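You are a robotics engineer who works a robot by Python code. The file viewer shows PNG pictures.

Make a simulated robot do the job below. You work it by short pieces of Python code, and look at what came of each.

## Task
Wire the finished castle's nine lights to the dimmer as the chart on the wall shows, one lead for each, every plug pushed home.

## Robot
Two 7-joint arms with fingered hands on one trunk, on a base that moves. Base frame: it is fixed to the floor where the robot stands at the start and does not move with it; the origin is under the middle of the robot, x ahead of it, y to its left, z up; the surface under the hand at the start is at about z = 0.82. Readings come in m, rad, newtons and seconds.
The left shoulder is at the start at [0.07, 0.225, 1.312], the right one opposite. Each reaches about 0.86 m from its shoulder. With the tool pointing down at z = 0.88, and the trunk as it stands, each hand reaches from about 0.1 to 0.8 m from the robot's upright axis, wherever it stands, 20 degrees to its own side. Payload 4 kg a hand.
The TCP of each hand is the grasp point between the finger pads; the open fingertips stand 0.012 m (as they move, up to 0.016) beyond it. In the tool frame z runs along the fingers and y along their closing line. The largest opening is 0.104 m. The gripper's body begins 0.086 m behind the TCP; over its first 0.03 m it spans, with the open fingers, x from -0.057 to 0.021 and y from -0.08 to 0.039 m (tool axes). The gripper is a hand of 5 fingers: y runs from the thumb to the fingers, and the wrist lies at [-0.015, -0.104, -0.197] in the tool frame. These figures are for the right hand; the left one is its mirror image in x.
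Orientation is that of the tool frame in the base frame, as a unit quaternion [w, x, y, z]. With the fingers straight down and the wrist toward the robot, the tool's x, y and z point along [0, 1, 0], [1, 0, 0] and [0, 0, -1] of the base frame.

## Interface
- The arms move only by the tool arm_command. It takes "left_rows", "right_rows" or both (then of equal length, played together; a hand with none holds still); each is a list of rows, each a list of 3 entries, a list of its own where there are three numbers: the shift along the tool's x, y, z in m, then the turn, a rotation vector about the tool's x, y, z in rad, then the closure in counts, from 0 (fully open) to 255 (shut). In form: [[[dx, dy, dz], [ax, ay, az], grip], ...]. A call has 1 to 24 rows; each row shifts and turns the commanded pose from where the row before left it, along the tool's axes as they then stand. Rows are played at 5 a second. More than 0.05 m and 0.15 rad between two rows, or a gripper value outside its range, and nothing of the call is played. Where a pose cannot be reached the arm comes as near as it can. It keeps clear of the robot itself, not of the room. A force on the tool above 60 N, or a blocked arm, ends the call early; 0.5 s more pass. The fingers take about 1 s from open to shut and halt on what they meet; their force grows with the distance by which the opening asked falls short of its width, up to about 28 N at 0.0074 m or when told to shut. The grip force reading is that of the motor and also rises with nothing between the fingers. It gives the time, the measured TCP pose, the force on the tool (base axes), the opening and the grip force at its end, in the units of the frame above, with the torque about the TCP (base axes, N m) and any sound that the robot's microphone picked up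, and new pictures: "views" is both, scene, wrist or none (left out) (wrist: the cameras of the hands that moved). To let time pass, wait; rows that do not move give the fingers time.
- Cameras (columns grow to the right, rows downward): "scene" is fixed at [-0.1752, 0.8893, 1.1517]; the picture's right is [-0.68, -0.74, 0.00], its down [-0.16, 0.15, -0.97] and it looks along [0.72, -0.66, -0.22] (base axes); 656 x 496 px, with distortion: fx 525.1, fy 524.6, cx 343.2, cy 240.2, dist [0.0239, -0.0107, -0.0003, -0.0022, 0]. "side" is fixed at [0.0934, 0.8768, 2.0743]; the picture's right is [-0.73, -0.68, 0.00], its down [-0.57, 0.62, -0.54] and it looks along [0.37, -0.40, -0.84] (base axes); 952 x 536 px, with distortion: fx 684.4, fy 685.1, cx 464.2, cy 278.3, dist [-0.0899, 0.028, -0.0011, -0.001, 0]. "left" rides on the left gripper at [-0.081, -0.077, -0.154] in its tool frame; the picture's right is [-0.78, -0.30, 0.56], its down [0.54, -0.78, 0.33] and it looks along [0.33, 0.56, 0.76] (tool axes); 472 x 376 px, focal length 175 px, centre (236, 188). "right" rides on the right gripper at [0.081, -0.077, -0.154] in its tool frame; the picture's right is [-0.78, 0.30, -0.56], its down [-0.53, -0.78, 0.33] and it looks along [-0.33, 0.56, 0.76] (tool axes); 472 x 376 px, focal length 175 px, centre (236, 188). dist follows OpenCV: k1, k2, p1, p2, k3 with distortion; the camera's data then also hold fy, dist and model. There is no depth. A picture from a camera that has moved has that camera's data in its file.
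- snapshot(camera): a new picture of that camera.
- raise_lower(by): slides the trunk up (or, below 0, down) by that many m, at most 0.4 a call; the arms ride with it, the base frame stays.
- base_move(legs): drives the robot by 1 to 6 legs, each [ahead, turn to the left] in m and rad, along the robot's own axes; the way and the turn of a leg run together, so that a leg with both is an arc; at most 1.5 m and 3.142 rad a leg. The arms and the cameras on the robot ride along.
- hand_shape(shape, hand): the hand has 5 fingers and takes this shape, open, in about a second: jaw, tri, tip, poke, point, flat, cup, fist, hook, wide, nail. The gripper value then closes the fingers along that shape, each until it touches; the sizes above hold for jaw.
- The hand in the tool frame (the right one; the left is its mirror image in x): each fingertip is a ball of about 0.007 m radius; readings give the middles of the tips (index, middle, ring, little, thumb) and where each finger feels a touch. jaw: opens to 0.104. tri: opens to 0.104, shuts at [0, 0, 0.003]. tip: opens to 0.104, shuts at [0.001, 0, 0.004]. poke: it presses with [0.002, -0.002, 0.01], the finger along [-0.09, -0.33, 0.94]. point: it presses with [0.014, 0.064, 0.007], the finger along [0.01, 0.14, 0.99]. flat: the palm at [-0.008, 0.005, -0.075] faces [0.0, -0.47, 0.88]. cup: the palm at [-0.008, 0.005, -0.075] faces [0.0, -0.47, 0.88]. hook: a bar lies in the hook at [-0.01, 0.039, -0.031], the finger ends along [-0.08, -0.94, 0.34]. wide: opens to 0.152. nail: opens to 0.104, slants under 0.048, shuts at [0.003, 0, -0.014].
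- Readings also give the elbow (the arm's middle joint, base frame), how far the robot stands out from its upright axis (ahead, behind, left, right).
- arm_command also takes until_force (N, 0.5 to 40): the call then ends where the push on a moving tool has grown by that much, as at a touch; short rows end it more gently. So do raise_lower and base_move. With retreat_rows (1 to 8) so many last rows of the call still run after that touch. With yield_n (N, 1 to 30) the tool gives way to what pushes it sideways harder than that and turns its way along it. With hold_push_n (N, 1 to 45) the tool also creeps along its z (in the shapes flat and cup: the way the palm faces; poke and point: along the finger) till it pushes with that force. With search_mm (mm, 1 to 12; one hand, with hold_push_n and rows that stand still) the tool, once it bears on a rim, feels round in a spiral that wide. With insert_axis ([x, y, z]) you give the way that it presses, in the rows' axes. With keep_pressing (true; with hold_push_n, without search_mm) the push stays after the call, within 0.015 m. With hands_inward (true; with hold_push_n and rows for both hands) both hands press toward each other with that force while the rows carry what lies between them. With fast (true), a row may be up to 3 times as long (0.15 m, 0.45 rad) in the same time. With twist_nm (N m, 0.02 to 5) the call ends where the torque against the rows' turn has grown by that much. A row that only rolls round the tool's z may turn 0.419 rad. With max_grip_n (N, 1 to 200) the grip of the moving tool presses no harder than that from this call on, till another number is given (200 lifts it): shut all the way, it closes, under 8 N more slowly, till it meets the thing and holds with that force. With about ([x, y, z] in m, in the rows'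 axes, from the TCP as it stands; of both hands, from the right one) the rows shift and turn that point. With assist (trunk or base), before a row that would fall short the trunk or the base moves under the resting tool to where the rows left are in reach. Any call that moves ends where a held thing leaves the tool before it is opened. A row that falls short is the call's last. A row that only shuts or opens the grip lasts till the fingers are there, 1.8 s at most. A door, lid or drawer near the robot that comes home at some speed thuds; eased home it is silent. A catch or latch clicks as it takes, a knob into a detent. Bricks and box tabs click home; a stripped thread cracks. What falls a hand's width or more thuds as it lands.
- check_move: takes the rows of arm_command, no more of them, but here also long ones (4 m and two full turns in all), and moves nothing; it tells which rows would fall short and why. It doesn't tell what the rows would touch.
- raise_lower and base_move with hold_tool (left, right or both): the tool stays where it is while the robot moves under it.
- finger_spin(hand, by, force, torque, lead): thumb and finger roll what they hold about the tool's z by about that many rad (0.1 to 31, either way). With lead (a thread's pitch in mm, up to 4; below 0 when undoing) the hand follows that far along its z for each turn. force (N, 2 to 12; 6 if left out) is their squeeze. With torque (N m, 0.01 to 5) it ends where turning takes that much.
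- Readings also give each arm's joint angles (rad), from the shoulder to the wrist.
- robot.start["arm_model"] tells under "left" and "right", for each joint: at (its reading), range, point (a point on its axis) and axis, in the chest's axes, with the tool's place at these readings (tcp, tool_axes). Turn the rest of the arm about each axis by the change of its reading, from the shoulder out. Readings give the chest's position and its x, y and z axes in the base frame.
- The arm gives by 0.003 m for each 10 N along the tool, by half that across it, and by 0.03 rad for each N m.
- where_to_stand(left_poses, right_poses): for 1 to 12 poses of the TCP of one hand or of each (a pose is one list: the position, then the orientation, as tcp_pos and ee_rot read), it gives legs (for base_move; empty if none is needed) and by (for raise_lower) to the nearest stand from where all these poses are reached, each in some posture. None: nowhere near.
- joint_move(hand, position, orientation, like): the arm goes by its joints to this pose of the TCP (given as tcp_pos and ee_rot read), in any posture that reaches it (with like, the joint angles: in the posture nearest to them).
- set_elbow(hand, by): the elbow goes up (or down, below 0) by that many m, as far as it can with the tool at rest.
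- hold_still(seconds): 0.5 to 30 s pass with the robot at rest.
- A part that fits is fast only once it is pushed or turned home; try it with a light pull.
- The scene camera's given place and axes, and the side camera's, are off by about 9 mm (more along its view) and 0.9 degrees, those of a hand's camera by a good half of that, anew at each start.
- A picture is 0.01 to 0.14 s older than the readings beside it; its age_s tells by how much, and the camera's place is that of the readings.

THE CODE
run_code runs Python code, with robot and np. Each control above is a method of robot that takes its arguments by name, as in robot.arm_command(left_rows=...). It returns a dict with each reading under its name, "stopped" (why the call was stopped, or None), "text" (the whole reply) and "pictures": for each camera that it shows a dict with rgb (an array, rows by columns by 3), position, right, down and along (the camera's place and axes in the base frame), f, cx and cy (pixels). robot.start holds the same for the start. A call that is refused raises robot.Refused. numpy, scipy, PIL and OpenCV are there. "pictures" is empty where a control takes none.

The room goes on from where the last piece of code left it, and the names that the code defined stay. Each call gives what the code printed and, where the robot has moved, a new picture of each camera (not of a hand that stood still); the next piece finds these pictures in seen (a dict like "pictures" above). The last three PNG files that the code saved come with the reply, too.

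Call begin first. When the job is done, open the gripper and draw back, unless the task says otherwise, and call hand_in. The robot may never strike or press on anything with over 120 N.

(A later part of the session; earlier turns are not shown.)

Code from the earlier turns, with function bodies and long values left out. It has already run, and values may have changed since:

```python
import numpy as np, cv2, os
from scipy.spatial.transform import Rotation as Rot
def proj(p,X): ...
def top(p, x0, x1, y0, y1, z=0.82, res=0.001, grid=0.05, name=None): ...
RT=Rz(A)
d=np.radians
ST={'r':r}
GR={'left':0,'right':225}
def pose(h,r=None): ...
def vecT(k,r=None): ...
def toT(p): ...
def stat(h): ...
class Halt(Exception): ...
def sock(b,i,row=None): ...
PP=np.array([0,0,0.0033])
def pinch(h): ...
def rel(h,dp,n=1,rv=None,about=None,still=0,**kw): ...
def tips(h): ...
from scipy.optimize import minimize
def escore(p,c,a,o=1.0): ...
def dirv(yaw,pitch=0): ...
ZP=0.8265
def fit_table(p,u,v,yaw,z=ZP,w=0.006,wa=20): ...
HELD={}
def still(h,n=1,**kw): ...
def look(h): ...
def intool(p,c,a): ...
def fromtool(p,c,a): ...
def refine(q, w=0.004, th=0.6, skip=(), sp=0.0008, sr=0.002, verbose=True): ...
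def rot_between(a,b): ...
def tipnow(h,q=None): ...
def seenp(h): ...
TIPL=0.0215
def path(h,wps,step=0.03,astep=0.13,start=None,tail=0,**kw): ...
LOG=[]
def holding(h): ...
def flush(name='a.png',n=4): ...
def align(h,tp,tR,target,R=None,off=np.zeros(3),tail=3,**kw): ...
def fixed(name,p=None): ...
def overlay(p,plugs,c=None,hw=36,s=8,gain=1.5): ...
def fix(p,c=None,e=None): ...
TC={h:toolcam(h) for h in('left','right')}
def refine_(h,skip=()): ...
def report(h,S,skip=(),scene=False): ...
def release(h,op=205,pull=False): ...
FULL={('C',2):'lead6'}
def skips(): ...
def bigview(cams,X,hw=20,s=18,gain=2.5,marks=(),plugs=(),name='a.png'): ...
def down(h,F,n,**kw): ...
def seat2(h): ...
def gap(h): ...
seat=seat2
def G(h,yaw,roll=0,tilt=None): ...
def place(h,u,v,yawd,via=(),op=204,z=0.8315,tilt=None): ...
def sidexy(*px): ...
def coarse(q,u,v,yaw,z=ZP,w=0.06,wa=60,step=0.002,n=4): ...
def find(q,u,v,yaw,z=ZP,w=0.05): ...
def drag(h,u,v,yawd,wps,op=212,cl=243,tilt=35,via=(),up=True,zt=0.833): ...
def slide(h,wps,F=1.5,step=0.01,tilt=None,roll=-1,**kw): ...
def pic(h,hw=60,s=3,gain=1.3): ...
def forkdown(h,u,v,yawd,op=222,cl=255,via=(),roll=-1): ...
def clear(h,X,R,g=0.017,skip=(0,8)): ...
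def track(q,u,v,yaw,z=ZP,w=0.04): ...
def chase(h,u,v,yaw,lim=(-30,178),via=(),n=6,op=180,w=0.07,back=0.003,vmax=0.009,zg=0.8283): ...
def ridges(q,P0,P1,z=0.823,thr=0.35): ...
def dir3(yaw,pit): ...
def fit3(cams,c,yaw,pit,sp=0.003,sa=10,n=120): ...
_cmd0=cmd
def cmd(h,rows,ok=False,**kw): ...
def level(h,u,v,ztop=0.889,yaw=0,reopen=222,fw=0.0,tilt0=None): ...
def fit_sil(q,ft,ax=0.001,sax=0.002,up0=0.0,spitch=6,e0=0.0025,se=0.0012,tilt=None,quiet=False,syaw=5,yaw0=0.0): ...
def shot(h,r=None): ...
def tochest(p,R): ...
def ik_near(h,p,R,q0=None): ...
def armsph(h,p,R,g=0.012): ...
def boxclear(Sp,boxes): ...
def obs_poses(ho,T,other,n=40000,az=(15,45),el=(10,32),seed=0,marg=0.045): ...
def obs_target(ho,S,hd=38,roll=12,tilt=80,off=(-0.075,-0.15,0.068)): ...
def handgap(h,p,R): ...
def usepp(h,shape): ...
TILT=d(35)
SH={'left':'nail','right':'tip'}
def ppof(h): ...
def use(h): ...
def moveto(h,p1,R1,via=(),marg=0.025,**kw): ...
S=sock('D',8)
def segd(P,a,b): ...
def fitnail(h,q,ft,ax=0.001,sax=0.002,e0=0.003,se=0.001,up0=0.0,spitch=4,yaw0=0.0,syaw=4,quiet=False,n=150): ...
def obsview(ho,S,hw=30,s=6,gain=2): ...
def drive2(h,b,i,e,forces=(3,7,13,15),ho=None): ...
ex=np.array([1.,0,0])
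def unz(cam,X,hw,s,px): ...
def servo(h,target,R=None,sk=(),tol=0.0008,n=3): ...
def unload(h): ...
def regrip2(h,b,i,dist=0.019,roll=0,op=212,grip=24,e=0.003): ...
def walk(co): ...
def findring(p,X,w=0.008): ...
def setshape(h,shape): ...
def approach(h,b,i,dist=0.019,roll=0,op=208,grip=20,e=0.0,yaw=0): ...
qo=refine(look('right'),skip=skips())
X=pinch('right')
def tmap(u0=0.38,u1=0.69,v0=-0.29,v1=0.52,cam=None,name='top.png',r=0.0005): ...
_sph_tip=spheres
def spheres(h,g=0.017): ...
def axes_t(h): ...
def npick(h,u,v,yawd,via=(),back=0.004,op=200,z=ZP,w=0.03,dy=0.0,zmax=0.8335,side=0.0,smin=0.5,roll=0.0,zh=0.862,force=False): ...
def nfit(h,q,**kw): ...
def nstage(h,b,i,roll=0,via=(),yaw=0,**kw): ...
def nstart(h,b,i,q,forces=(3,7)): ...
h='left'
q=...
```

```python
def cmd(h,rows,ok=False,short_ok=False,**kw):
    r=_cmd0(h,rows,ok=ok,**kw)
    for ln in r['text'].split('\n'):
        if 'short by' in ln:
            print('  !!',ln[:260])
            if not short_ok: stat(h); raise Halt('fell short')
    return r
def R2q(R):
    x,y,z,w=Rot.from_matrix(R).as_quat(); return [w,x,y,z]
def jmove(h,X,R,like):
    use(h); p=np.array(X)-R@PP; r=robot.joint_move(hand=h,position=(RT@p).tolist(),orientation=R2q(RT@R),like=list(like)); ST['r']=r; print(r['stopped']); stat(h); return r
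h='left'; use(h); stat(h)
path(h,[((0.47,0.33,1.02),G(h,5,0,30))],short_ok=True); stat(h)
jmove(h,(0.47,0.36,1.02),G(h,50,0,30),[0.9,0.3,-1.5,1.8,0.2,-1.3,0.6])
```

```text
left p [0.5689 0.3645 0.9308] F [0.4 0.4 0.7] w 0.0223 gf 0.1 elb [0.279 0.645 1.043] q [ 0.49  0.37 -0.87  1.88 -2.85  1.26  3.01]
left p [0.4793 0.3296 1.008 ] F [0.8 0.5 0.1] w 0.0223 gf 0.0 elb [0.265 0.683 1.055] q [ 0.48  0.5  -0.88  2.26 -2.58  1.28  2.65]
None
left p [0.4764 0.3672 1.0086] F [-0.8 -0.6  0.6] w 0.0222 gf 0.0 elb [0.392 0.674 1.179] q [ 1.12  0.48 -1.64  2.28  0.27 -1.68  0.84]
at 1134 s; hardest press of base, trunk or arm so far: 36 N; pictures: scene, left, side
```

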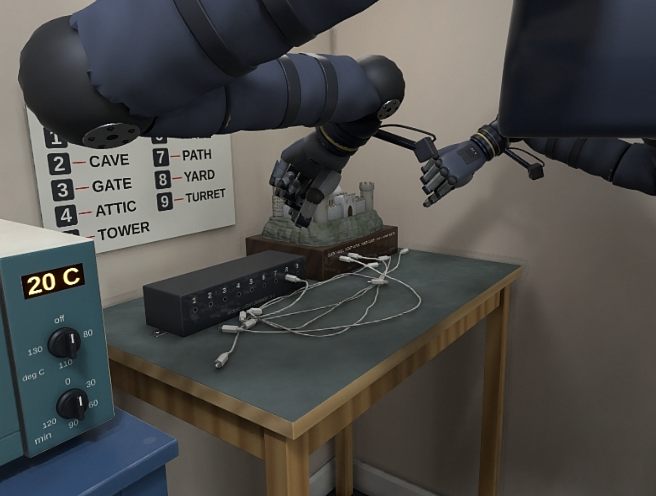

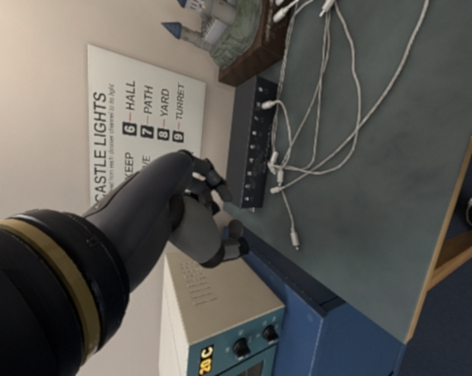

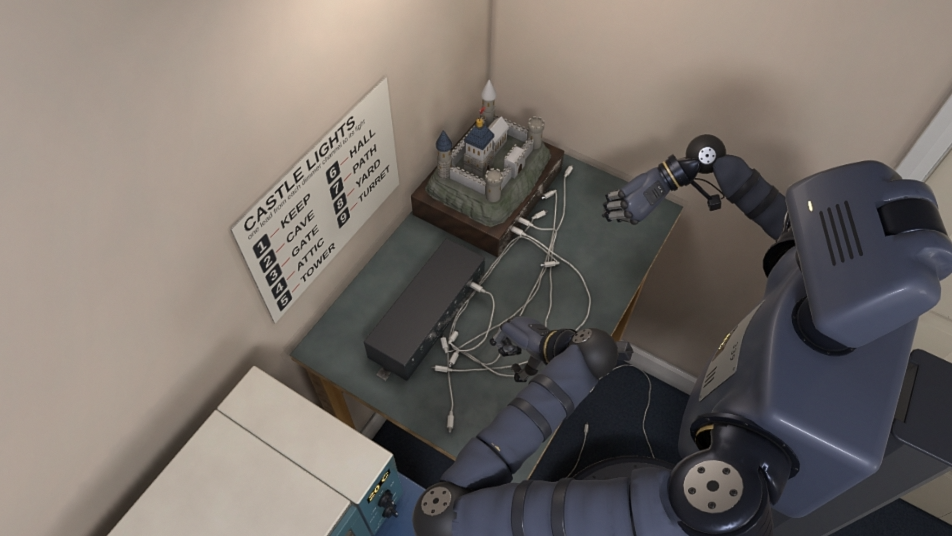

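```python
h='left'; q=None
try:
    if npick(h,0.545,0.452,110,via=[((0.53,0.42,0.92),G(h,90,0,32))]):
        q=nstage(h,'D',7,roll=-20,via=[((0.555,0.44,0.88),G(h,100)),((0.57,0.36,0.91),G(h,55)),((0.58,0.27,0.91),G(h,15,-10))])
        stat(h)
finally: flush()
```

```text
t 1141.3 at [0.5397 0.4524] 123.0 0.77
t 1143.3 at [0.5394 0.4511] 123.2 0.78
STOPPED left stopped in row 6 (left hand): the force on the tool changed by as much as was asked; the commanded pose now lies on the row's line, as far along as the tool got
  touch [0.5415 0.4479 0.8286]
  tips [-0.0028  0.0177 -0.0137 -0.0024 -0.0192 -0.0151] w 0.0223 gf 0.0 touch [[-0.0057, 0.0138, -0.007], None, None, None, [-0.0085, -0.0131, -0.0086]] F [ 0.4 -1.8  0. ]
  tips [-0.0038  0.0105 -0.0136 -0.0028 -0.0132 -0.0148] w 0.0072 gf 5.7 touch [[-0.004, 0.0054, -0.0089], None, None, None, [-0.0012, -0.0067, -0.011]] F [ 1.1 -0.   3.6]
  tips [-0.0031  0.009  -0.0131 -0.0019 -0.0129 -0.0144] w 0.006 gf 6.9 touch [[-0.0007, 0.0045, -0.0088], None, None, None, [-0.0006, -0.0082, -0.0093]] F [ 0.9 -0.5  0. ]
  tips [-0.0042  0.0089 -0.014  -0.0032 -0.0135 -0.0147] w 0.006 gf 7.0 touch [[-0.0012, 0.0043, -0.0097], None, None, None, [-0.0015, -0.008, -0.0103]] F [-0.1 -0.4 -0.7]
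rings [('D', 4), ('D', 5)] shift mm [ 0.  -0.2  0.5] res 0.02
  nailfit: ax 2.4 e 2.4 yaw -0.4 noseup 5.5 score 27.2
t 1156.8 tip-sock [-11.3   2.6   0.2]
rings [('D', 4), ('D', 5)] shift mm [ 0.  -1.2  0.7] res 0.03
  nailfit: ax 1.5 e 2.8 yaw -0.3 noseup 5.9 score 25.9
t 1158.6 tip-sock [-3.3 -0.1  1.5] axis [ 1.    -0.     0.012]
  tips [-0.0037  0.0091 -0.0138 -0.0032 -0.0135 -0.0147] w 0.0056 gf 7.5 touch [[-0.0021, 0.0037, -0.0103], None, None, None, [-0.0018, -0.0078, -0.009]] F [0.3 0.1 0.2]
left p [0.644  0.2067 0.8553] F [0.3 0.1 0.2] w 0.0056 gf 7.5 elb [0.398 0.584 1.14 ] q [ 1.01  0.19 -1.74  1.06 -0.22  0.11  0.79]
at 1159 s; hardest press of base, trunk or arm so far: 36 N; pictures: scene, left, side, a.png
```

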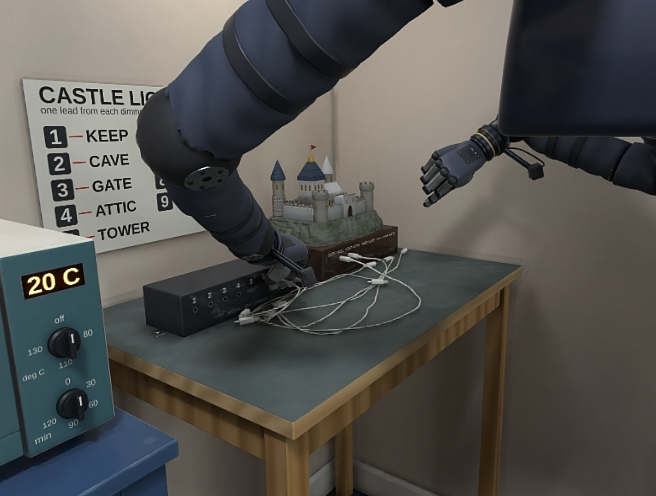

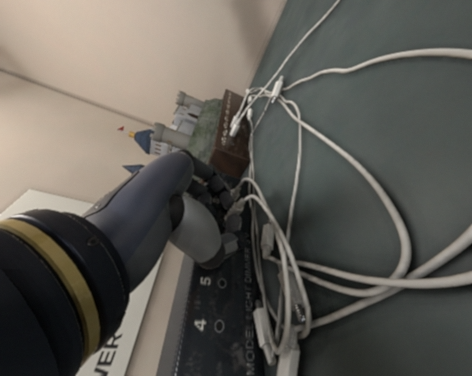

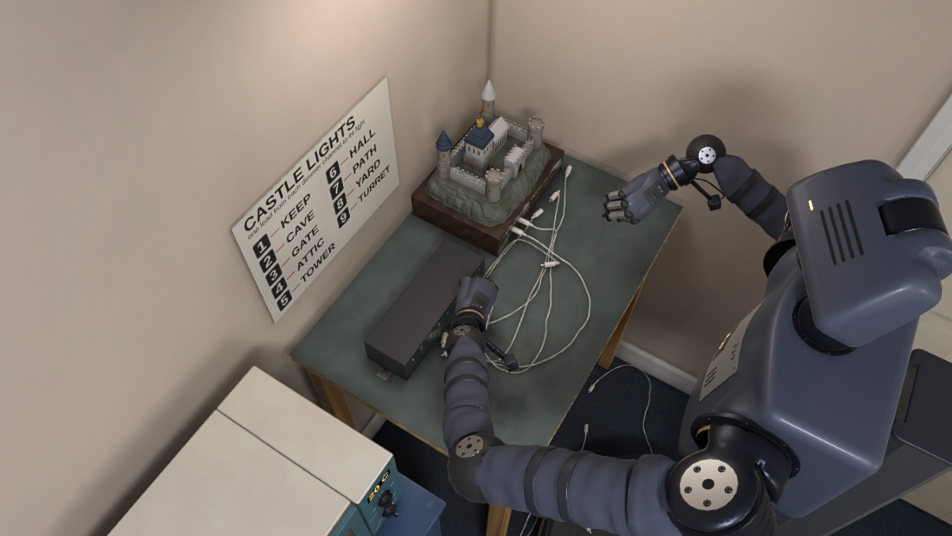

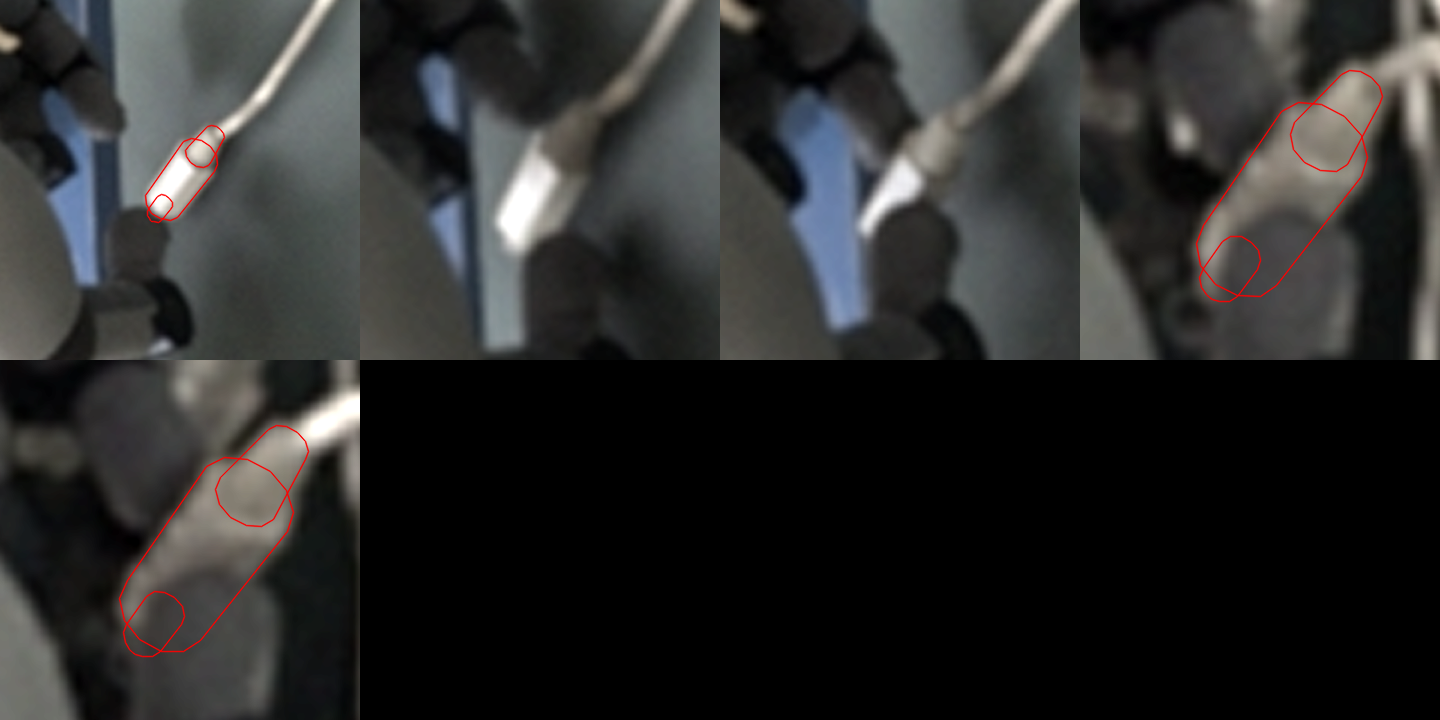

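```python
def nrelease(h,op=212,dv=0.0):
    use(h); unload(h); GR[h]=op; still(h,2,ok=True); tips(h); X=pinch(h); R=pose(h)[1]; up=-(R@axes_t(h)[1])
    path(h,[(X+[-0.004,0,0]+up*0.014,None,0.007),(X+[-0.03,dv,0.042],None,0.02)],tail=1,views='wrist')
def plugpose(h,b,i,q=None):
    S=sock(b,i); q=refine_(h,skips()+[(b,i)]) if q is None else q
    f=lambda x:-escore(q,S+[x[0],0,0]+dir3(x[1],x[2])*-0.0123,dir3(x[1],x[2]))+0.03*((x[1]/d(3))**2+(x[2]/d(3))**2)
    best=min((minimize(f,[g,0,0],method='Nelder-Mead',options=dict(initial_simplex=np.array([g,0,0])+np.r_[np.zeros((1,3)),np.diag([.001,.03,.03])],xatol=1e-3,fatol=1e-3)) for g in (0.001,-0.002,-0.005)),key=lambda s:s.fun)
    x=best.x; print(b,i,'front face %.1f mm yaw %.1f pitch %.1f score %.2f'%(x[0]*1000,np.degrees(x[1]),np.degrees(x[2]),-best.fun))
    LOG.append(overlay(q,[(S+[x[0],0,0]+dir3(x[1],x[2])*-0.0123,dir3(x[1],x[2]))],hw=22,s=8,gain=1.8)); return x[0],-best.fun
def finish(h,b,i,name,roll=0,op=210,dist=0.020,forces=(13,16,19),yaw=0):
    setshape(h,'tip'); q=approach(h,b,i,dist=dist,e=-0.0005,roll=roll,op=op,yaw=yaw)
    if not holding(h): print('EMPTY'); return False
    sn,q,e=drive2(h,b,i,np.zeros(3),forces=forces)
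    if sn:
        FULL[(b,i)]=name; release(h,op=op); plugpose(h,b,i)
    stat(h); return sn
h='left'; use(h)
try:
    sn,q,e=nstart(h,'D',7,q)
    if e[0]>0.0035:
        nrelease(h); dep,s=plugpose(h,'D',7)
        if s>0.35: finish(h,'D',7,'lead2',roll=-8)
finally: flush()
```

```text
pre [-1.3  0.5  0.3]
  tips [-0.0089  0.0068 -0.0143 -0.0032 -0.0135 -0.0147] w 0.0054 gf 16.4 touch [[-0.0069, 0.0032, -0.01], None, None, None, [-0.003, -0.0083, -0.0095]] F [-1.4  2.6 -0.9]
  mean F [-1.0256  0.8085 -0.03  ]
t 1167.2 tip-sock [4.6 2.4 0.1] pinch-sock [-18.    1.7   3.3]
  tips [-0.0046  0.0074 -0.014  -0.0045 -0.0128 -0.0151] w 0.0053 gf 16.0 touch [[-0.0001, 0.0031, -0.0088], None, None, None, [-0.0021, -0.0081, -0.0078]] F [-7.9  0.8  0.3]
  mean F [-5.801   0.2311  0.51  ]
t 1169.7 tip-sock [ 6.  -2.2 -0.7] pinch-sock [-16.7  -2.8   2.6]
  tips [-0.0026  0.0161 -0.0144 -0.0029 -0.0172 -0.015 ] w 0.0181 gf 0.0 touch None F [0.2 0.8 0.3]
D 7 front face -8.6 mm yaw -1.1 pitch 1.3 score 0.86
  servo err [ 0.2  0.6 -0.5] F [0.  0.2 0. ]
  tips [-0.0011  0.0162  0.0043 -0.0001 -0.0175  0.0034] w 0.0155 gf 0.1 touch None F [0.  0.2 0. ]
STOPPED left stopped in row 4 (left hand): the held thing left the tool; the commanded pose is now the measured one
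  tips [-0.0011  0.0046  0.0036  0.0006 -0.0058  0.0039] w 0.0001 gf 19.6 touch None F [0.6 0.6 1.2]
EMPTY
at 1186 s; hardest press of base, trunk or arm so far: 36 N; pictures: scene, left, side, a.png
```

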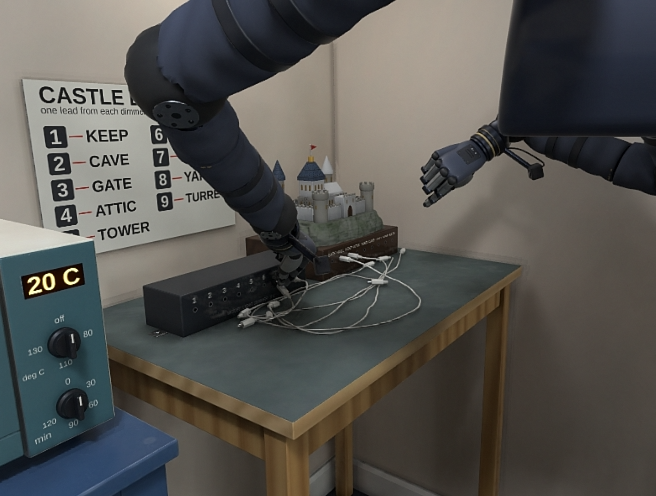

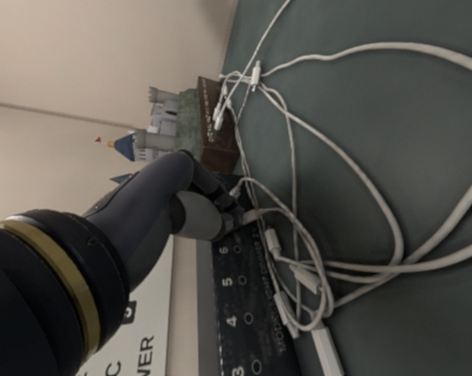

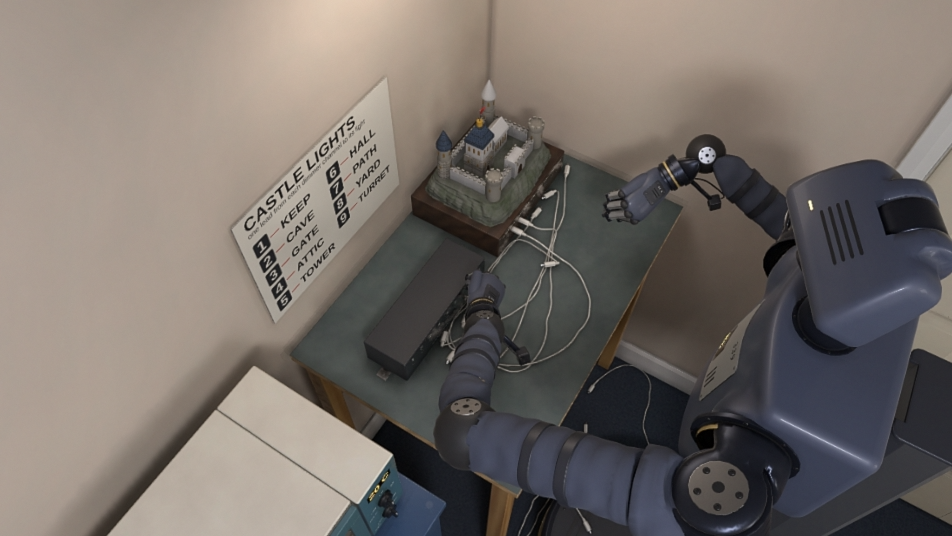

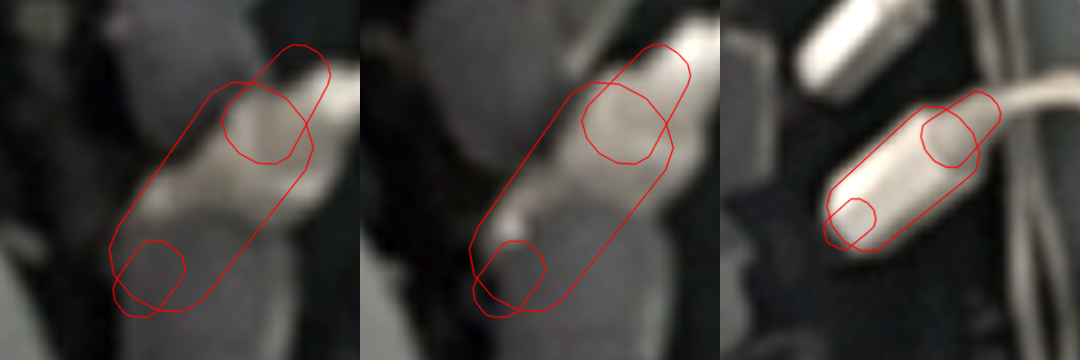

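```python
S=sock('D',7); ql=refine(seenp('left'),skip=skips()+[('D',7)],sp=0.0006,sr=0.001); qc=fixed('scene')
bigview([ql,qc],S-[0.015,0,0.005],hw=32,s=11,gain=1.8,marks=[sock('D',i) for i in (6,7,8)])
```

```text
rings [('D', 3), ('D', 4), ('D', 5)] shift mm [-0.5 -0.1 -0.3] res 0.15
at 1186 s; hardest press of base, trunk or arm so far: 36 N; pictures: a.png
```

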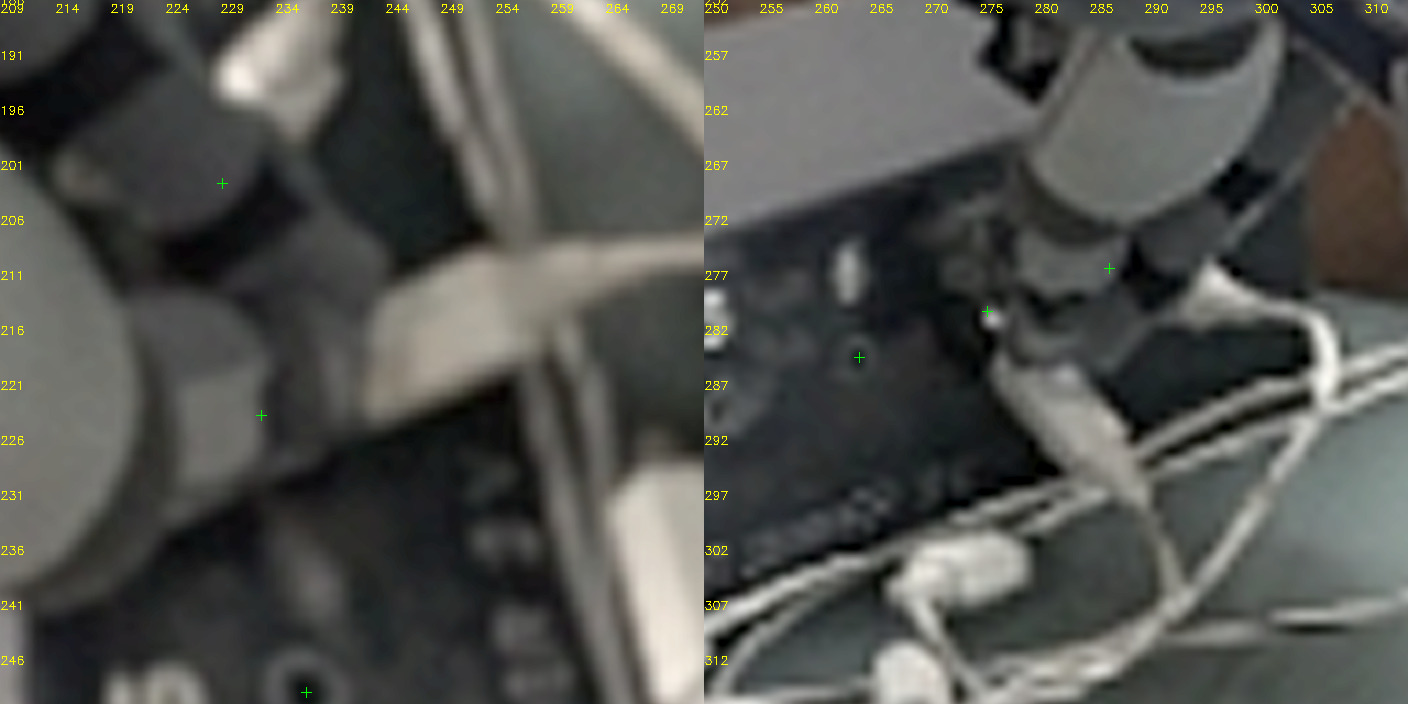

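```python
x,s=fit3([ql,qc],S+[-0.016,0.002,-0.013],d(-5),d(38),sp=0.003,sa=10,n=250); a=dir3(*x[3:]); print(np.round((x[:3]-S)*1000,1),np.degrees(x[3:]),s,'tip',np.round((x[:3]+a*TIPL-S)*1000,1))
for cam in (ql,qc): LOG.append(overlay(cam,[(x[:3],a)],hw=22,s=8,gain=1.8))
flush(); XB=x.copy()
def nbclear(h,X,R,g,nbs):
    Sp=spheres(h,g); Sp=np.r_[Sp,0.5*(Sp[[0,1,8,9]]+Sp[[1,2,9,10]])]; P=np.array(X)+(Sp[:,:3]-ppof(h))@R.T; out=[]
    for nb in nbs:
        S0=sock(*nb); out.append(round(1000*min((segd(P,S0-[0.003,0,0],S0-[0.021,0,0])-Sp[:,3]-0.0055).min(),(segd(P,S0,S0-[0.032,0,0])-Sp[:,3]-0.0035).min()),1))
    return out
use('left')
for roll in (0,-10,-20,-30):
    for tilt in (20,35):
        R=G('left',0,roll,tilt); X=x[:3]-a*0.005; print(roll,tilt,nbclear('left',X,R,0.015,[('D',8)]),clear('left',X,R,0.015))
```

```text
[-17.4  -0.5 -15.3] [-3.1235 36.1852] 0.6966569118167865 tip [-0.1 -1.4 -2.6]
0 20 [np.float64(-7.1)] (0.0004, 'dimmer', 6)
0 35 [np.float64(-5.3)] (0.0134, 'dimmer', 6)
-10 20 [np.float64(-3.7)] (0.0028, 'dimmer', 6)
-10 35 [np.float64(-4.4)] (0.0134, 'dimmer', 0)
-20 20 [np.float64(1.5)] (0.0053, 'dimmer', 6)
-20 35 [np.float64(-0.2)] (0.0134, 'dimmer', 0)
-30 20 [np.float64(4.0)] (0.0067, 'dimmer', 6)
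-30 35 [np.float64(4.1)] (0.0134, 'dimmer', 0)
at 1186 s; hardest press of base, trunk or arm so far: 36 N; pictures: a.png
```

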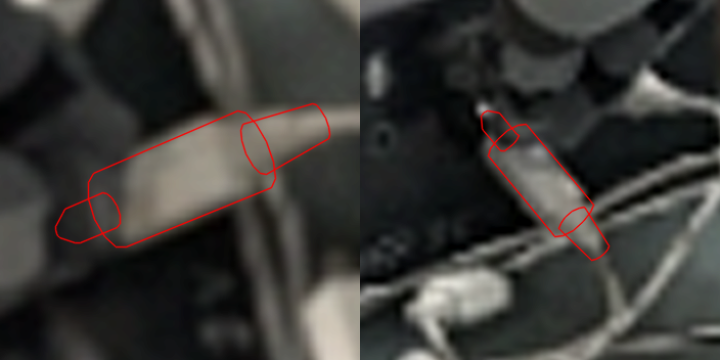

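```python
h='left'; use(h); stat(h)
def swingposes(x,roll,tilt,back=0.002):
    a=dir3(*x[3:]); tip=x[:3]+a*TIPL; Rr=rot_between(ex,a); rv=Rot.from_matrix(Rr).as_rotvec(); out=[]
    for f in (1,0.66,0.33,0):
        Rf=Rot.from_rotvec(rv*f).as_matrix(); tp=tip*f+(S+[0.0005,0,0])*(1-f); out.append((tp-Rf@ex*(TIPL+back),Rf@G(h,0,roll,tilt)))
    return out
for roll in (-15,-22,-30):
    for tilt in (52,60):
        W=swingposes(XB,roll,tilt); print(roll,tilt,[(nbclear(h,X,R,0.015 if k==0 else 0.0105,[('D',8)])[0].item(),clear(h,X,R,0.015)[0]) for k,(X,R) in enumerate(W)],'home',nbclear(h,S-[0.015,0,0],W[-1][1],0.0105,[('D',8)]),[np.round(ik_near(h,X-R@PP,R)[0][4:],2) for X,R in (W[0],W[-1])])
```

```text
left p [0.6395 0.2104 0.8644] F [0.6 0.6 1.2] w 0.0001 gf 19.6 elb [0.429 0.572 1.195] q [ 1.22  0.14 -2.04  1.22 -0.1  -0.18  0.85]
-15 52 [(6.7, 0.0083), (4.3, 0.0115), (4.3, 0.0138), (6.8, 0.0149)] home [np.float64(4.9)] [array([-1.36, -1.07,  1.57]), array([-0.87, -0.34,  1.04])]
-15 60 [(7.4, 0.0083), (4.8, 0.0116), (3.6, 0.0139), (6.1, 0.0148)] home [np.float64(4.2)] [array([-1.36, -1.19,  1.64]), array([-0.99, -0.63,  1.3 ])]
-22 52 [(6.5, 0.0073), (6.0, 0.0109), (6.0, 0.0135), (8.4, 0.0149)] home [np.float64(6.9)] [array([-1.41, -1.16,  1.8 ]), array([-1.19, -0.5 ,  1.6 ])]
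-22 60 [(7.0, 0.0073), (6.0, 0.0109), (5.5, 0.0135), (7.9, 0.0148)] home [np.float64(6.0)] [array([-1.58, -1.23,  1.91]), array([-1.13, -0.73,  1.58])]
-30 52 [(7.0, 0.0062), (7.7, 0.0101), (8.0, 0.0131), (9.3, 0.0149)] home [np.float64(9.2)] [array([-1.73, -1.23,  2.15]), array([-1.28, -0.73,  1.97])]
-30 60 [(7.2, 0.0062), (7.4, 0.0101), (7.3, 0.0131), (9.3, 0.0148)] home [np.float64(8.3)] [array([-1.79, -1.28,  2.04]), array([-1.35, -0.77,  1.8 ])]
at 1186 s; hardest press of base, trunk or arm so far: 36 N; pictures: none, as the robot has not moved
```

```python
def scenepic(): return fixed('scene',toT(robot.snapshot(camera='scene')['pictures']['scene']))
def wiggle(h,F,rad=0.0012,n=10,dp=(0,0,0),still=3,**kw):
    R=pose(h)[1]; th=np.linspace(0,2*np.pi,n,endpoint=False)+np.pi/2; P=np.r_[[[0,0,0]],np.c_[0*th,np.cos(th),np.sin(th)]*rad,[[0,0,0]]]+np.linspace(0,1,n+2)[:,None]**0.3*np.array(dp)
    rows=[[(R.T@v).tolist(),[0,0,0],GR[h]] for v in np.diff(P,axis=0)]+[[[0,0,0],[0,0,0],GR[h]]]*still
    r=cmd(h,rows,hold_push_n=F,insert_axis=(R.T@ex).tolist(),ok=True,views='wrist',**kw); tips(h)
    if h+'_mean force' in r: print('  mean F',vecT(h+'_mean force'))
    return r
h='left'; use(h); S=sock('D',7); sk=skips()+[('D',7)]; TILT=d(52)
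try:
    W=swingposes(XB,-18,52); X,R=W[0]; dn=R@axes_t(h)[1]; GR[h]=208
    path(h,[(pinch(h)+[-0.004,0.001,0.002],None),(X-dn*0.014,R,0.006)],tail=2,views='wrist'); q=refine_(h,sk); qc=scenepic()
    x,s=fit3([q,qc],XB[:3],XB[3],XB[4],sp=0.0015,sa=5,n=60); a=dir3(*x[3:]); print(np.round((x[:3]-S)*1000,1),np.degrees(x[3:]),s,'tip',np.round((x[:3]+a*TIPL-S)*1000,1)); LOG.append(overlay(q,[(x[:3],a)],hw=22,s=8,gain=1.8))
    if s>0.5 and np.linalg.norm(x[:3]+a*TIPL-S)<0.005:
        W=swingposes(x,-18,52); X,R=W[0]
        q=servo(h,X,R,sk); LOG.append(overlay(q,[(x[:3],a)],hw=22,s=8,gain=1.8)); tips(h)
        GR[h]=255; still(h,4,max_grip_n=16,ok=True,views='wrist'); tips(h); print('seat',seat(h)); pic(h,22,8,1.8)
        if holding(h):
            q=refine_(h,sk); HELD[h]=intool(q,x[:3],a)
            path(h,[(X_,R_,0.005) for X_,R_ in W[1:]],start=(q['tp'],q['tR']),tail=1,views='wrist'); tips(h); q,e=report(h,S,sk)
            sn,q,e=drive2(h,'D',7,e,forces=(3,))
finally: flush()
```

```text
STOPPED left stopped in row 10 (left hand): the arm was blocked (hand on something outside); the commanded pose is now the measured one
left p [0.6315 0.2147 0.8696] F [0.4 0.7 0.6] w 0.0202 gf 0.0 elb [0.333 0.567 1.059] q [ 0.7   0.15 -1.68  0.95 -1.95 -0.75  1.55]
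Traceback (most recent call last):
  File "code135", line 11, in <module>
    path(h,[(pinch(h)+[-0.004,0.001,0.002],None),(X-dn*0.014,R,0.006)],tail=2,views='wrist'); q=refine_(h,sk); qc=scenepic()
    ~~~~^^^^^^^^^^^^^^^^^^^^^^^^^^^^^^^^^^^^^^^^^^^^^^^^^^^^^^^^^^^^^^^^^^^^^^^^^^^^^^^^^^^^
  File "code40", line 17, in path
    r=cmd(h,rows[i:i+24],**k2)
  File "code129", line 2, in cmd
    r=_cmd0(h,rows,ok=ok,**kw)
  File "code10", line 10, in cmd
    if not ok: stat(h); raise Halt(r['stopped'])
                        ^^^^^^^^^^^^^^^^^^^^^^^^
Halt: stopped in row 10 (left hand): the arm was blocked (hand on something outside); the commanded pose is now the measured one
at 1195 s; hardest press of base, trunk or arm so far: 36 N; pictures: scene, left, side
```

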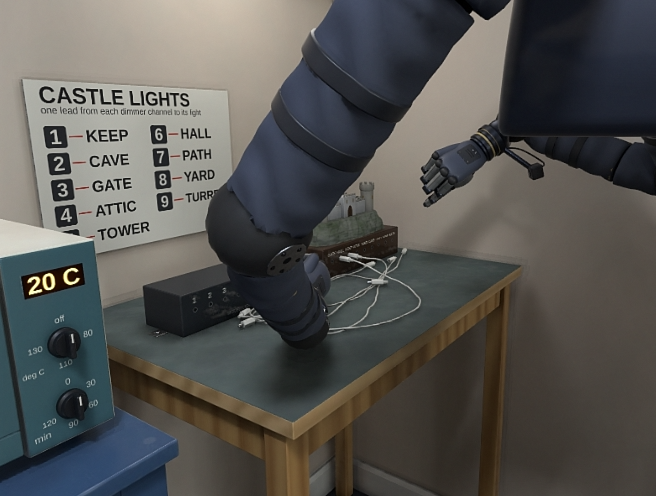

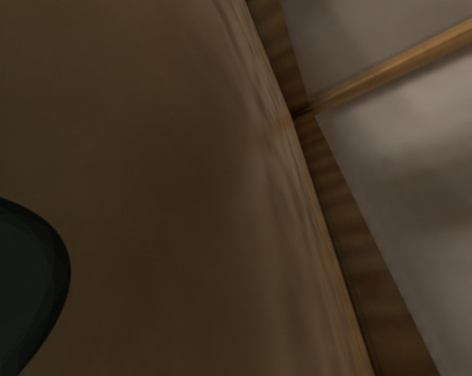

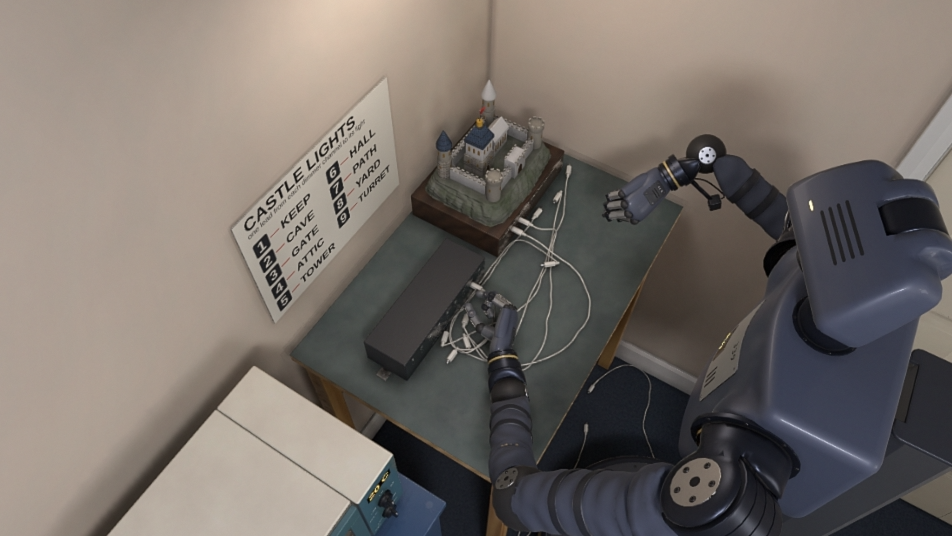

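```python
def tableclear(h,X,R):
    Sp=spheres(h)[[3,4,11,12,13,14]]; P=np.array(X)+(Sp[:,:3]-ppof(h))@R.T
    return (np.linalg.norm(np.maximum(np.maximum(np.array([0.353,-0.29,0.72])-P,P-np.array([0.95,0.51,0.821])),0),axis=1)-Sp[:,3]).min()
_path0=path
def path(h,wps,guard=True,**kw):
    use(h); R=pose(h)[1]
    for w in wps:
        R=R if w[1] is None else w[1]
        if guard and tableclear(h,w[0],R)<0.0: raise Halt('guard: hand would meet the table at %s'%np.round(w[0],3))
    return _path0(h,wps,**kw)
h='left'; TILT=d(35); X=pinch(h)
path(h,[(X+[-0.004,0.002,0.012],G(h,0,-10,60),0.006),(X+[-0.015,0.003,0.02],G(h,0,-8,38))],tail=1,views='wrist'); stat(h)
ql=refine_(h,sk); qc=scenepic(); x,s=fit3([ql,qc],XB[:3],XB[3],XB[4],sp=0.003,sa=8,n=150); a=dir3(*x[3:]); print(np.round((x[:3]-S)*1000,1),np.degrees(x[3:]),s,'tip',np.round((x[:3]+a*TIPL-S)*1000,1))
for cam in (ql,qc): LOG.append(overlay(cam,[(x[:3],a)],hw=30,s=6,gain=1.8))
flush(); XB=x.copy()
for roll in (-15,-25,-35):
    for tilt in (5,12,20):
        W=swingposes(XB,roll,tilt); print(roll,tilt,[(nbclear(h,X,R,0.015 if k==0 else 0.0105,[('D',8)])[0].item(),clear(h,X,R,0.015)[0]) for k,(X,R) in enumerate(W)],'table %.3f'%tableclear(h,*W[0]),'home',clear(h,S-[0.016,0,0],W[-1][1]),[(np.round(ik_near(h,X-R@PP,R)[1],3)) for X,R in (W[0],W[-1])])
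```

```text
left p [0.6171 0.2192 0.8916] F [-0.3 -0.5  0. ] w 0.0202 gf 0.1 elb [0.414 0.609 1.173] q [ 1.14  0.26 -1.86  1.43  0.11 -0.34  0.43]
[-17.7  -0.6 -18. ] [-5.1854 40.6374] 0.005972630920081141 tip [-1.4 -2.1 -4. ]
-15 5 [(1.7, 0.0078), (3.6, 0.0113), (5.7, 0.0137), (7.9, 0.014)] table 0.050 home (0.008, 'dimmer', 8) [np.float64(0.0), np.float64(0.0)]
-15 12 [(3.1, 0.0078), (3.7, 0.0114), (5.9, 0.0138), (7.8, 0.015)] table 0.042 home (0.008, 'dimmer', 8) [np.float64(0.0), np.float64(0.0)]
-15 20 [(4.7, 0.0078), (3.9, 0.0114), (5.9, 0.0138), (7.8, 0.015)] table 0.032 home (0.008, 'dimmer', 8) [np.float64(0.0), np.float64(0.0)]
-25 5 [(6.1, 0.0062), (8.0, 0.0103), (8.5, 0.0132), (8.6, 0.015)] table 0.041 home (0.008, 'dimmer', 8) [np.float64(0.0), np.float64(0.0)]
-25 12 [(6.9, 0.0062), (8.0, 0.0103), (8.5, 0.0132), (8.6, 0.015)] table 0.033 home (0.008, 'dimmer', 8) [np.float64(0.0), np.float64(0.0)]
-25 20 [(7.6, 0.0063), (8.0, 0.0103), (8.5, 0.0133), (8.6, 0.015)] table 0.023 home (0.008, 'dimmer', 8) [np.float64(0.0), np.float64(0.0)]
-35 5 [(8.9, 0.0048), (10.7, 0.0093), (9.2, 0.0127), (9.7, 0.0134)] table 0.030 home (0.0072, 'dimmer', 11) [np.float64(0.0), np.float64(0.0)]
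-35 12 [(9.2, 0.0048), (10.6, 0.0093), (9.2, 0.0127), (9.7, 0.015)] table 0.023 home (0.008, 'dimmer', 8) [np.float64(0.0), np.float64(0.0)]
-35 20 [(9.5, 0.0049), (10.5, 0.0093), (9.2, 0.0128), (9.7, 0.015)] table 0.013 home (0.008, 'dimmer', 8) [np.float64(0.0), np.float64(0.0)]
at 1203 s; hardest press of base, trunk or arm so far: 36 N; pictures: scene, left, side, a.png
```

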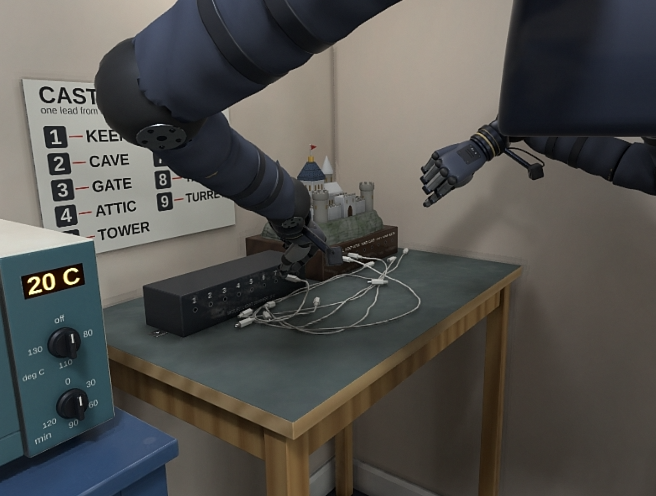

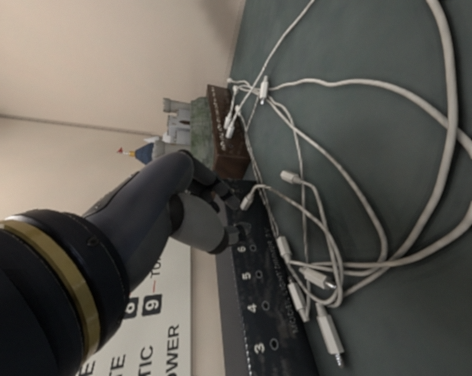

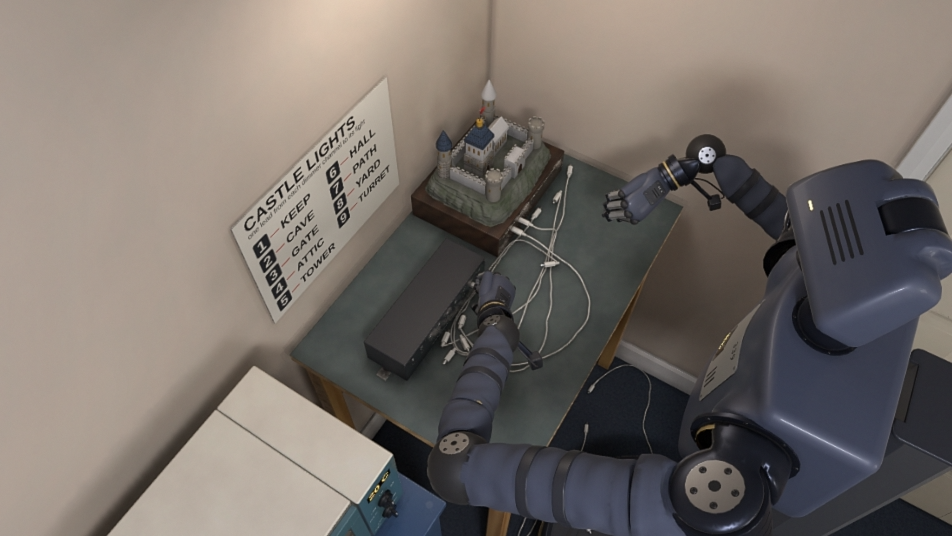

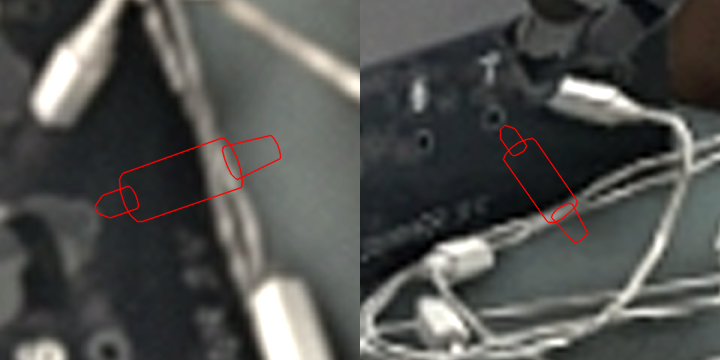

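```python
h='left'
path(h,[((0.57,0.21,0.92),G(h,0,0,32))]); setshape(h,'nail'); GR[h]=200
path(h,[((0.575,0.20,0.89),G(h,0,0,25))],tail=2,views='wrist'); q=fix(shot(h)); tmap(0.48,0.68,0.08,0.40,q,'b.png',0.0003); stat(h)
```

```text
left p [0.5835 0.1978 0.8789] F [-0.5 -0.1 -0.6] w 0.0416 gf 0.1 elb [0.445 0.544 1.251] q [ 1.4   0.05 -2.18  1.37  0.69 -0.3   0.37]
at 1212 s; hardest press of base, trunk or arm so far: 36 N; pictures: scene, left, side, b.png
```

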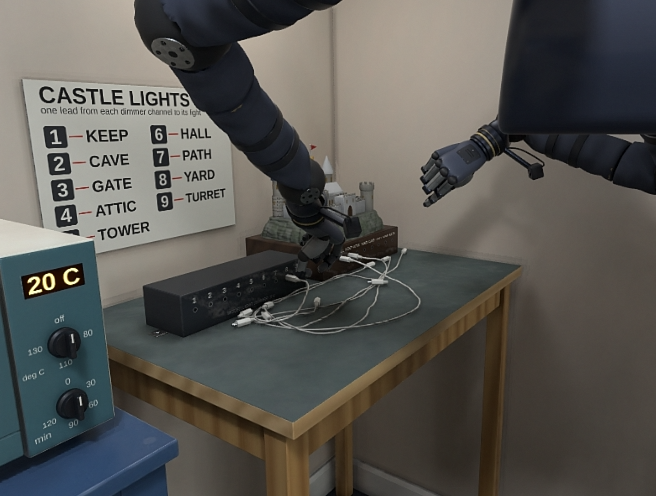

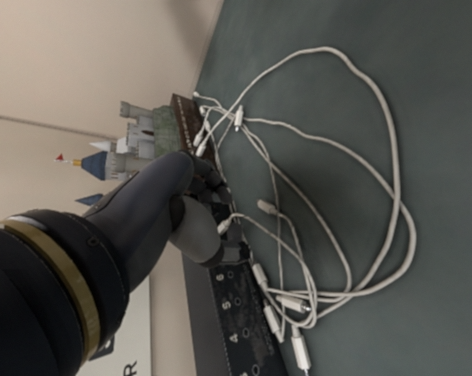

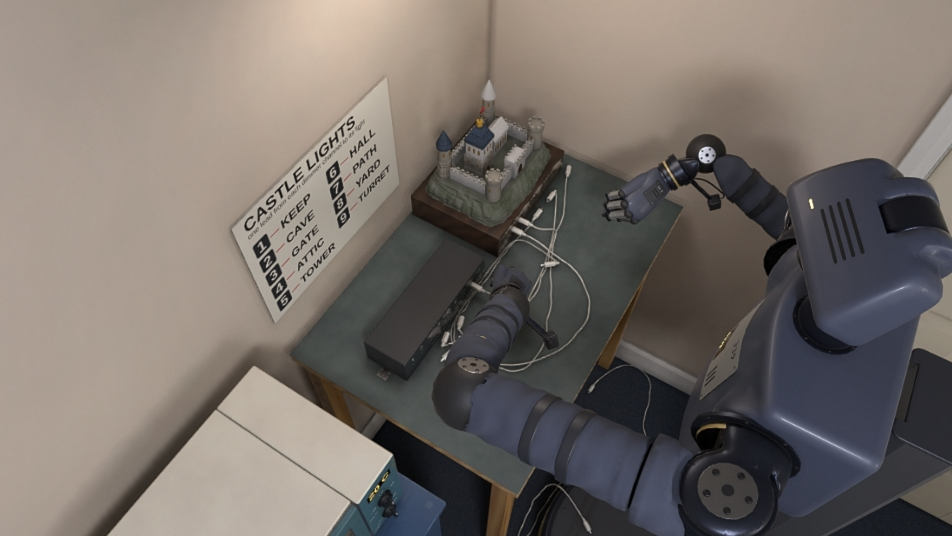

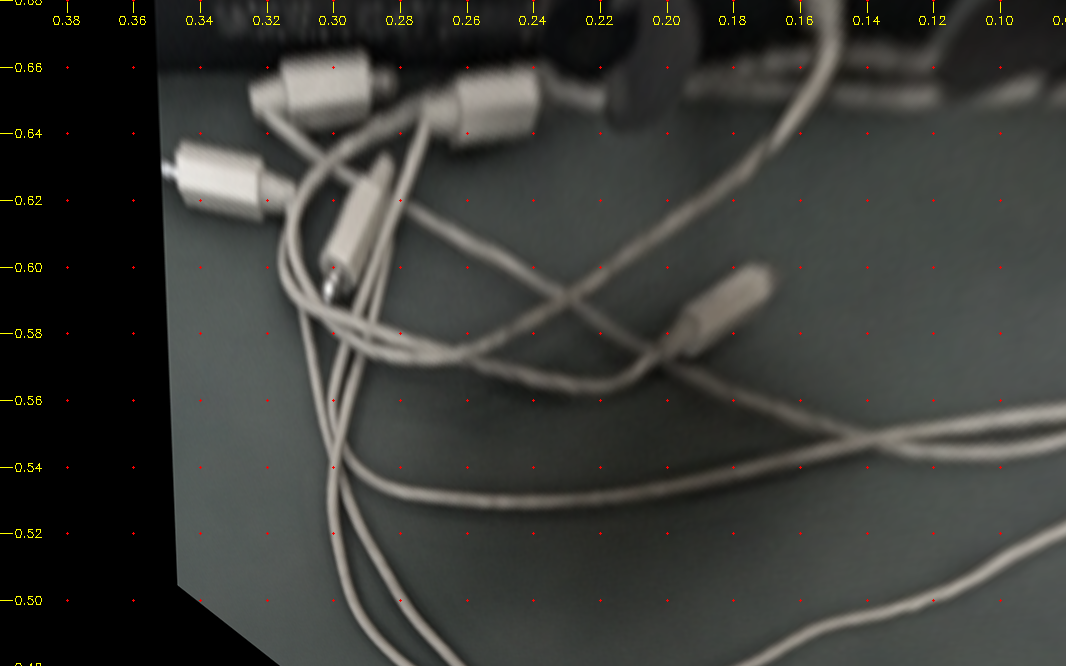

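```python
TILT=d(43)
path('left',[((0.52,0.30,0.95),G('left',20,0,30)),((0.46,0.50,1.0),G('left',40,0,30))]); stat('left'); stat('right')
h='right'; setshape(h,'nail'); GR[h]=200; q=None
try:
    if npick(h,0.588,0.182,-52,back=0.007,via=[((0.52,0.12,0.93),G(h,-35,0,32))]):
        q=nstage(h,'D',7,roll=20,via=[((0.58,0.195,0.865),G(h,-35,5)),((0.595,0.21,0.885),G(h,-8,15))])
        stat(h)
finally: flush()
```

```text
left p [0.4705 0.5039 0.993 ] F [ 1.   0.3 -0.1] w 0.0233 gf 0.0 elb [0.288 0.823 1.271] q [ 1.36  1.07 -1.99  2.44  0.18 -1.08  0.74]
right p [ 0.4762 -0.0391  0.9936] F [ 0.3 -0.7  0.8] w 0.0001 gf 4.6 elb [ 0.05  -0.107  1.054] q [-0.37  0.58  0.52  2.08  1.47 -1.27 -1.92]
t 1225.5 at [0.5861 0.1829] -57.9 0.8
t 1227.1 at [0.5844 0.1831] -58.3 0.83
STOPPED right stopped in row 5 (right hand): the force on the tool changed by as much as was asked; the commanded pose now lies on the row's line, as far along as the tool got
  touch [0.5805 0.1877 0.8302]
  tips [ 0.0017  0.0192 -0.0144  0.0025 -0.0187 -0.0149] w 0.0228 gf 0.1 touch None F [0.4 0.6 0.6]
  tips [ 0.0038  0.0088 -0.0134  0.002  -0.0126 -0.0146] w 0.0047 gf 5.8 touch [[0.0026, 0.0043, -0.007], None, None, None, [0.0025, -0.008, -0.0076]] F [1.1 0.4 1.8]
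  >> heard thud
STOPPED right stopped in row 4 (right hand): the held thing left the tool; the commanded pose is now the measured one
  tips [ 0.0034  0.0013 -0.0149  0.0027 -0.0065 -0.0164] w 0.0 gf 16.0 touch None F [-0.8 -0.3  1. ]
at 1236 s; hardest press of base, trunk or arm so far: 36 N; pictures: scene, right, left, side, a.png
```

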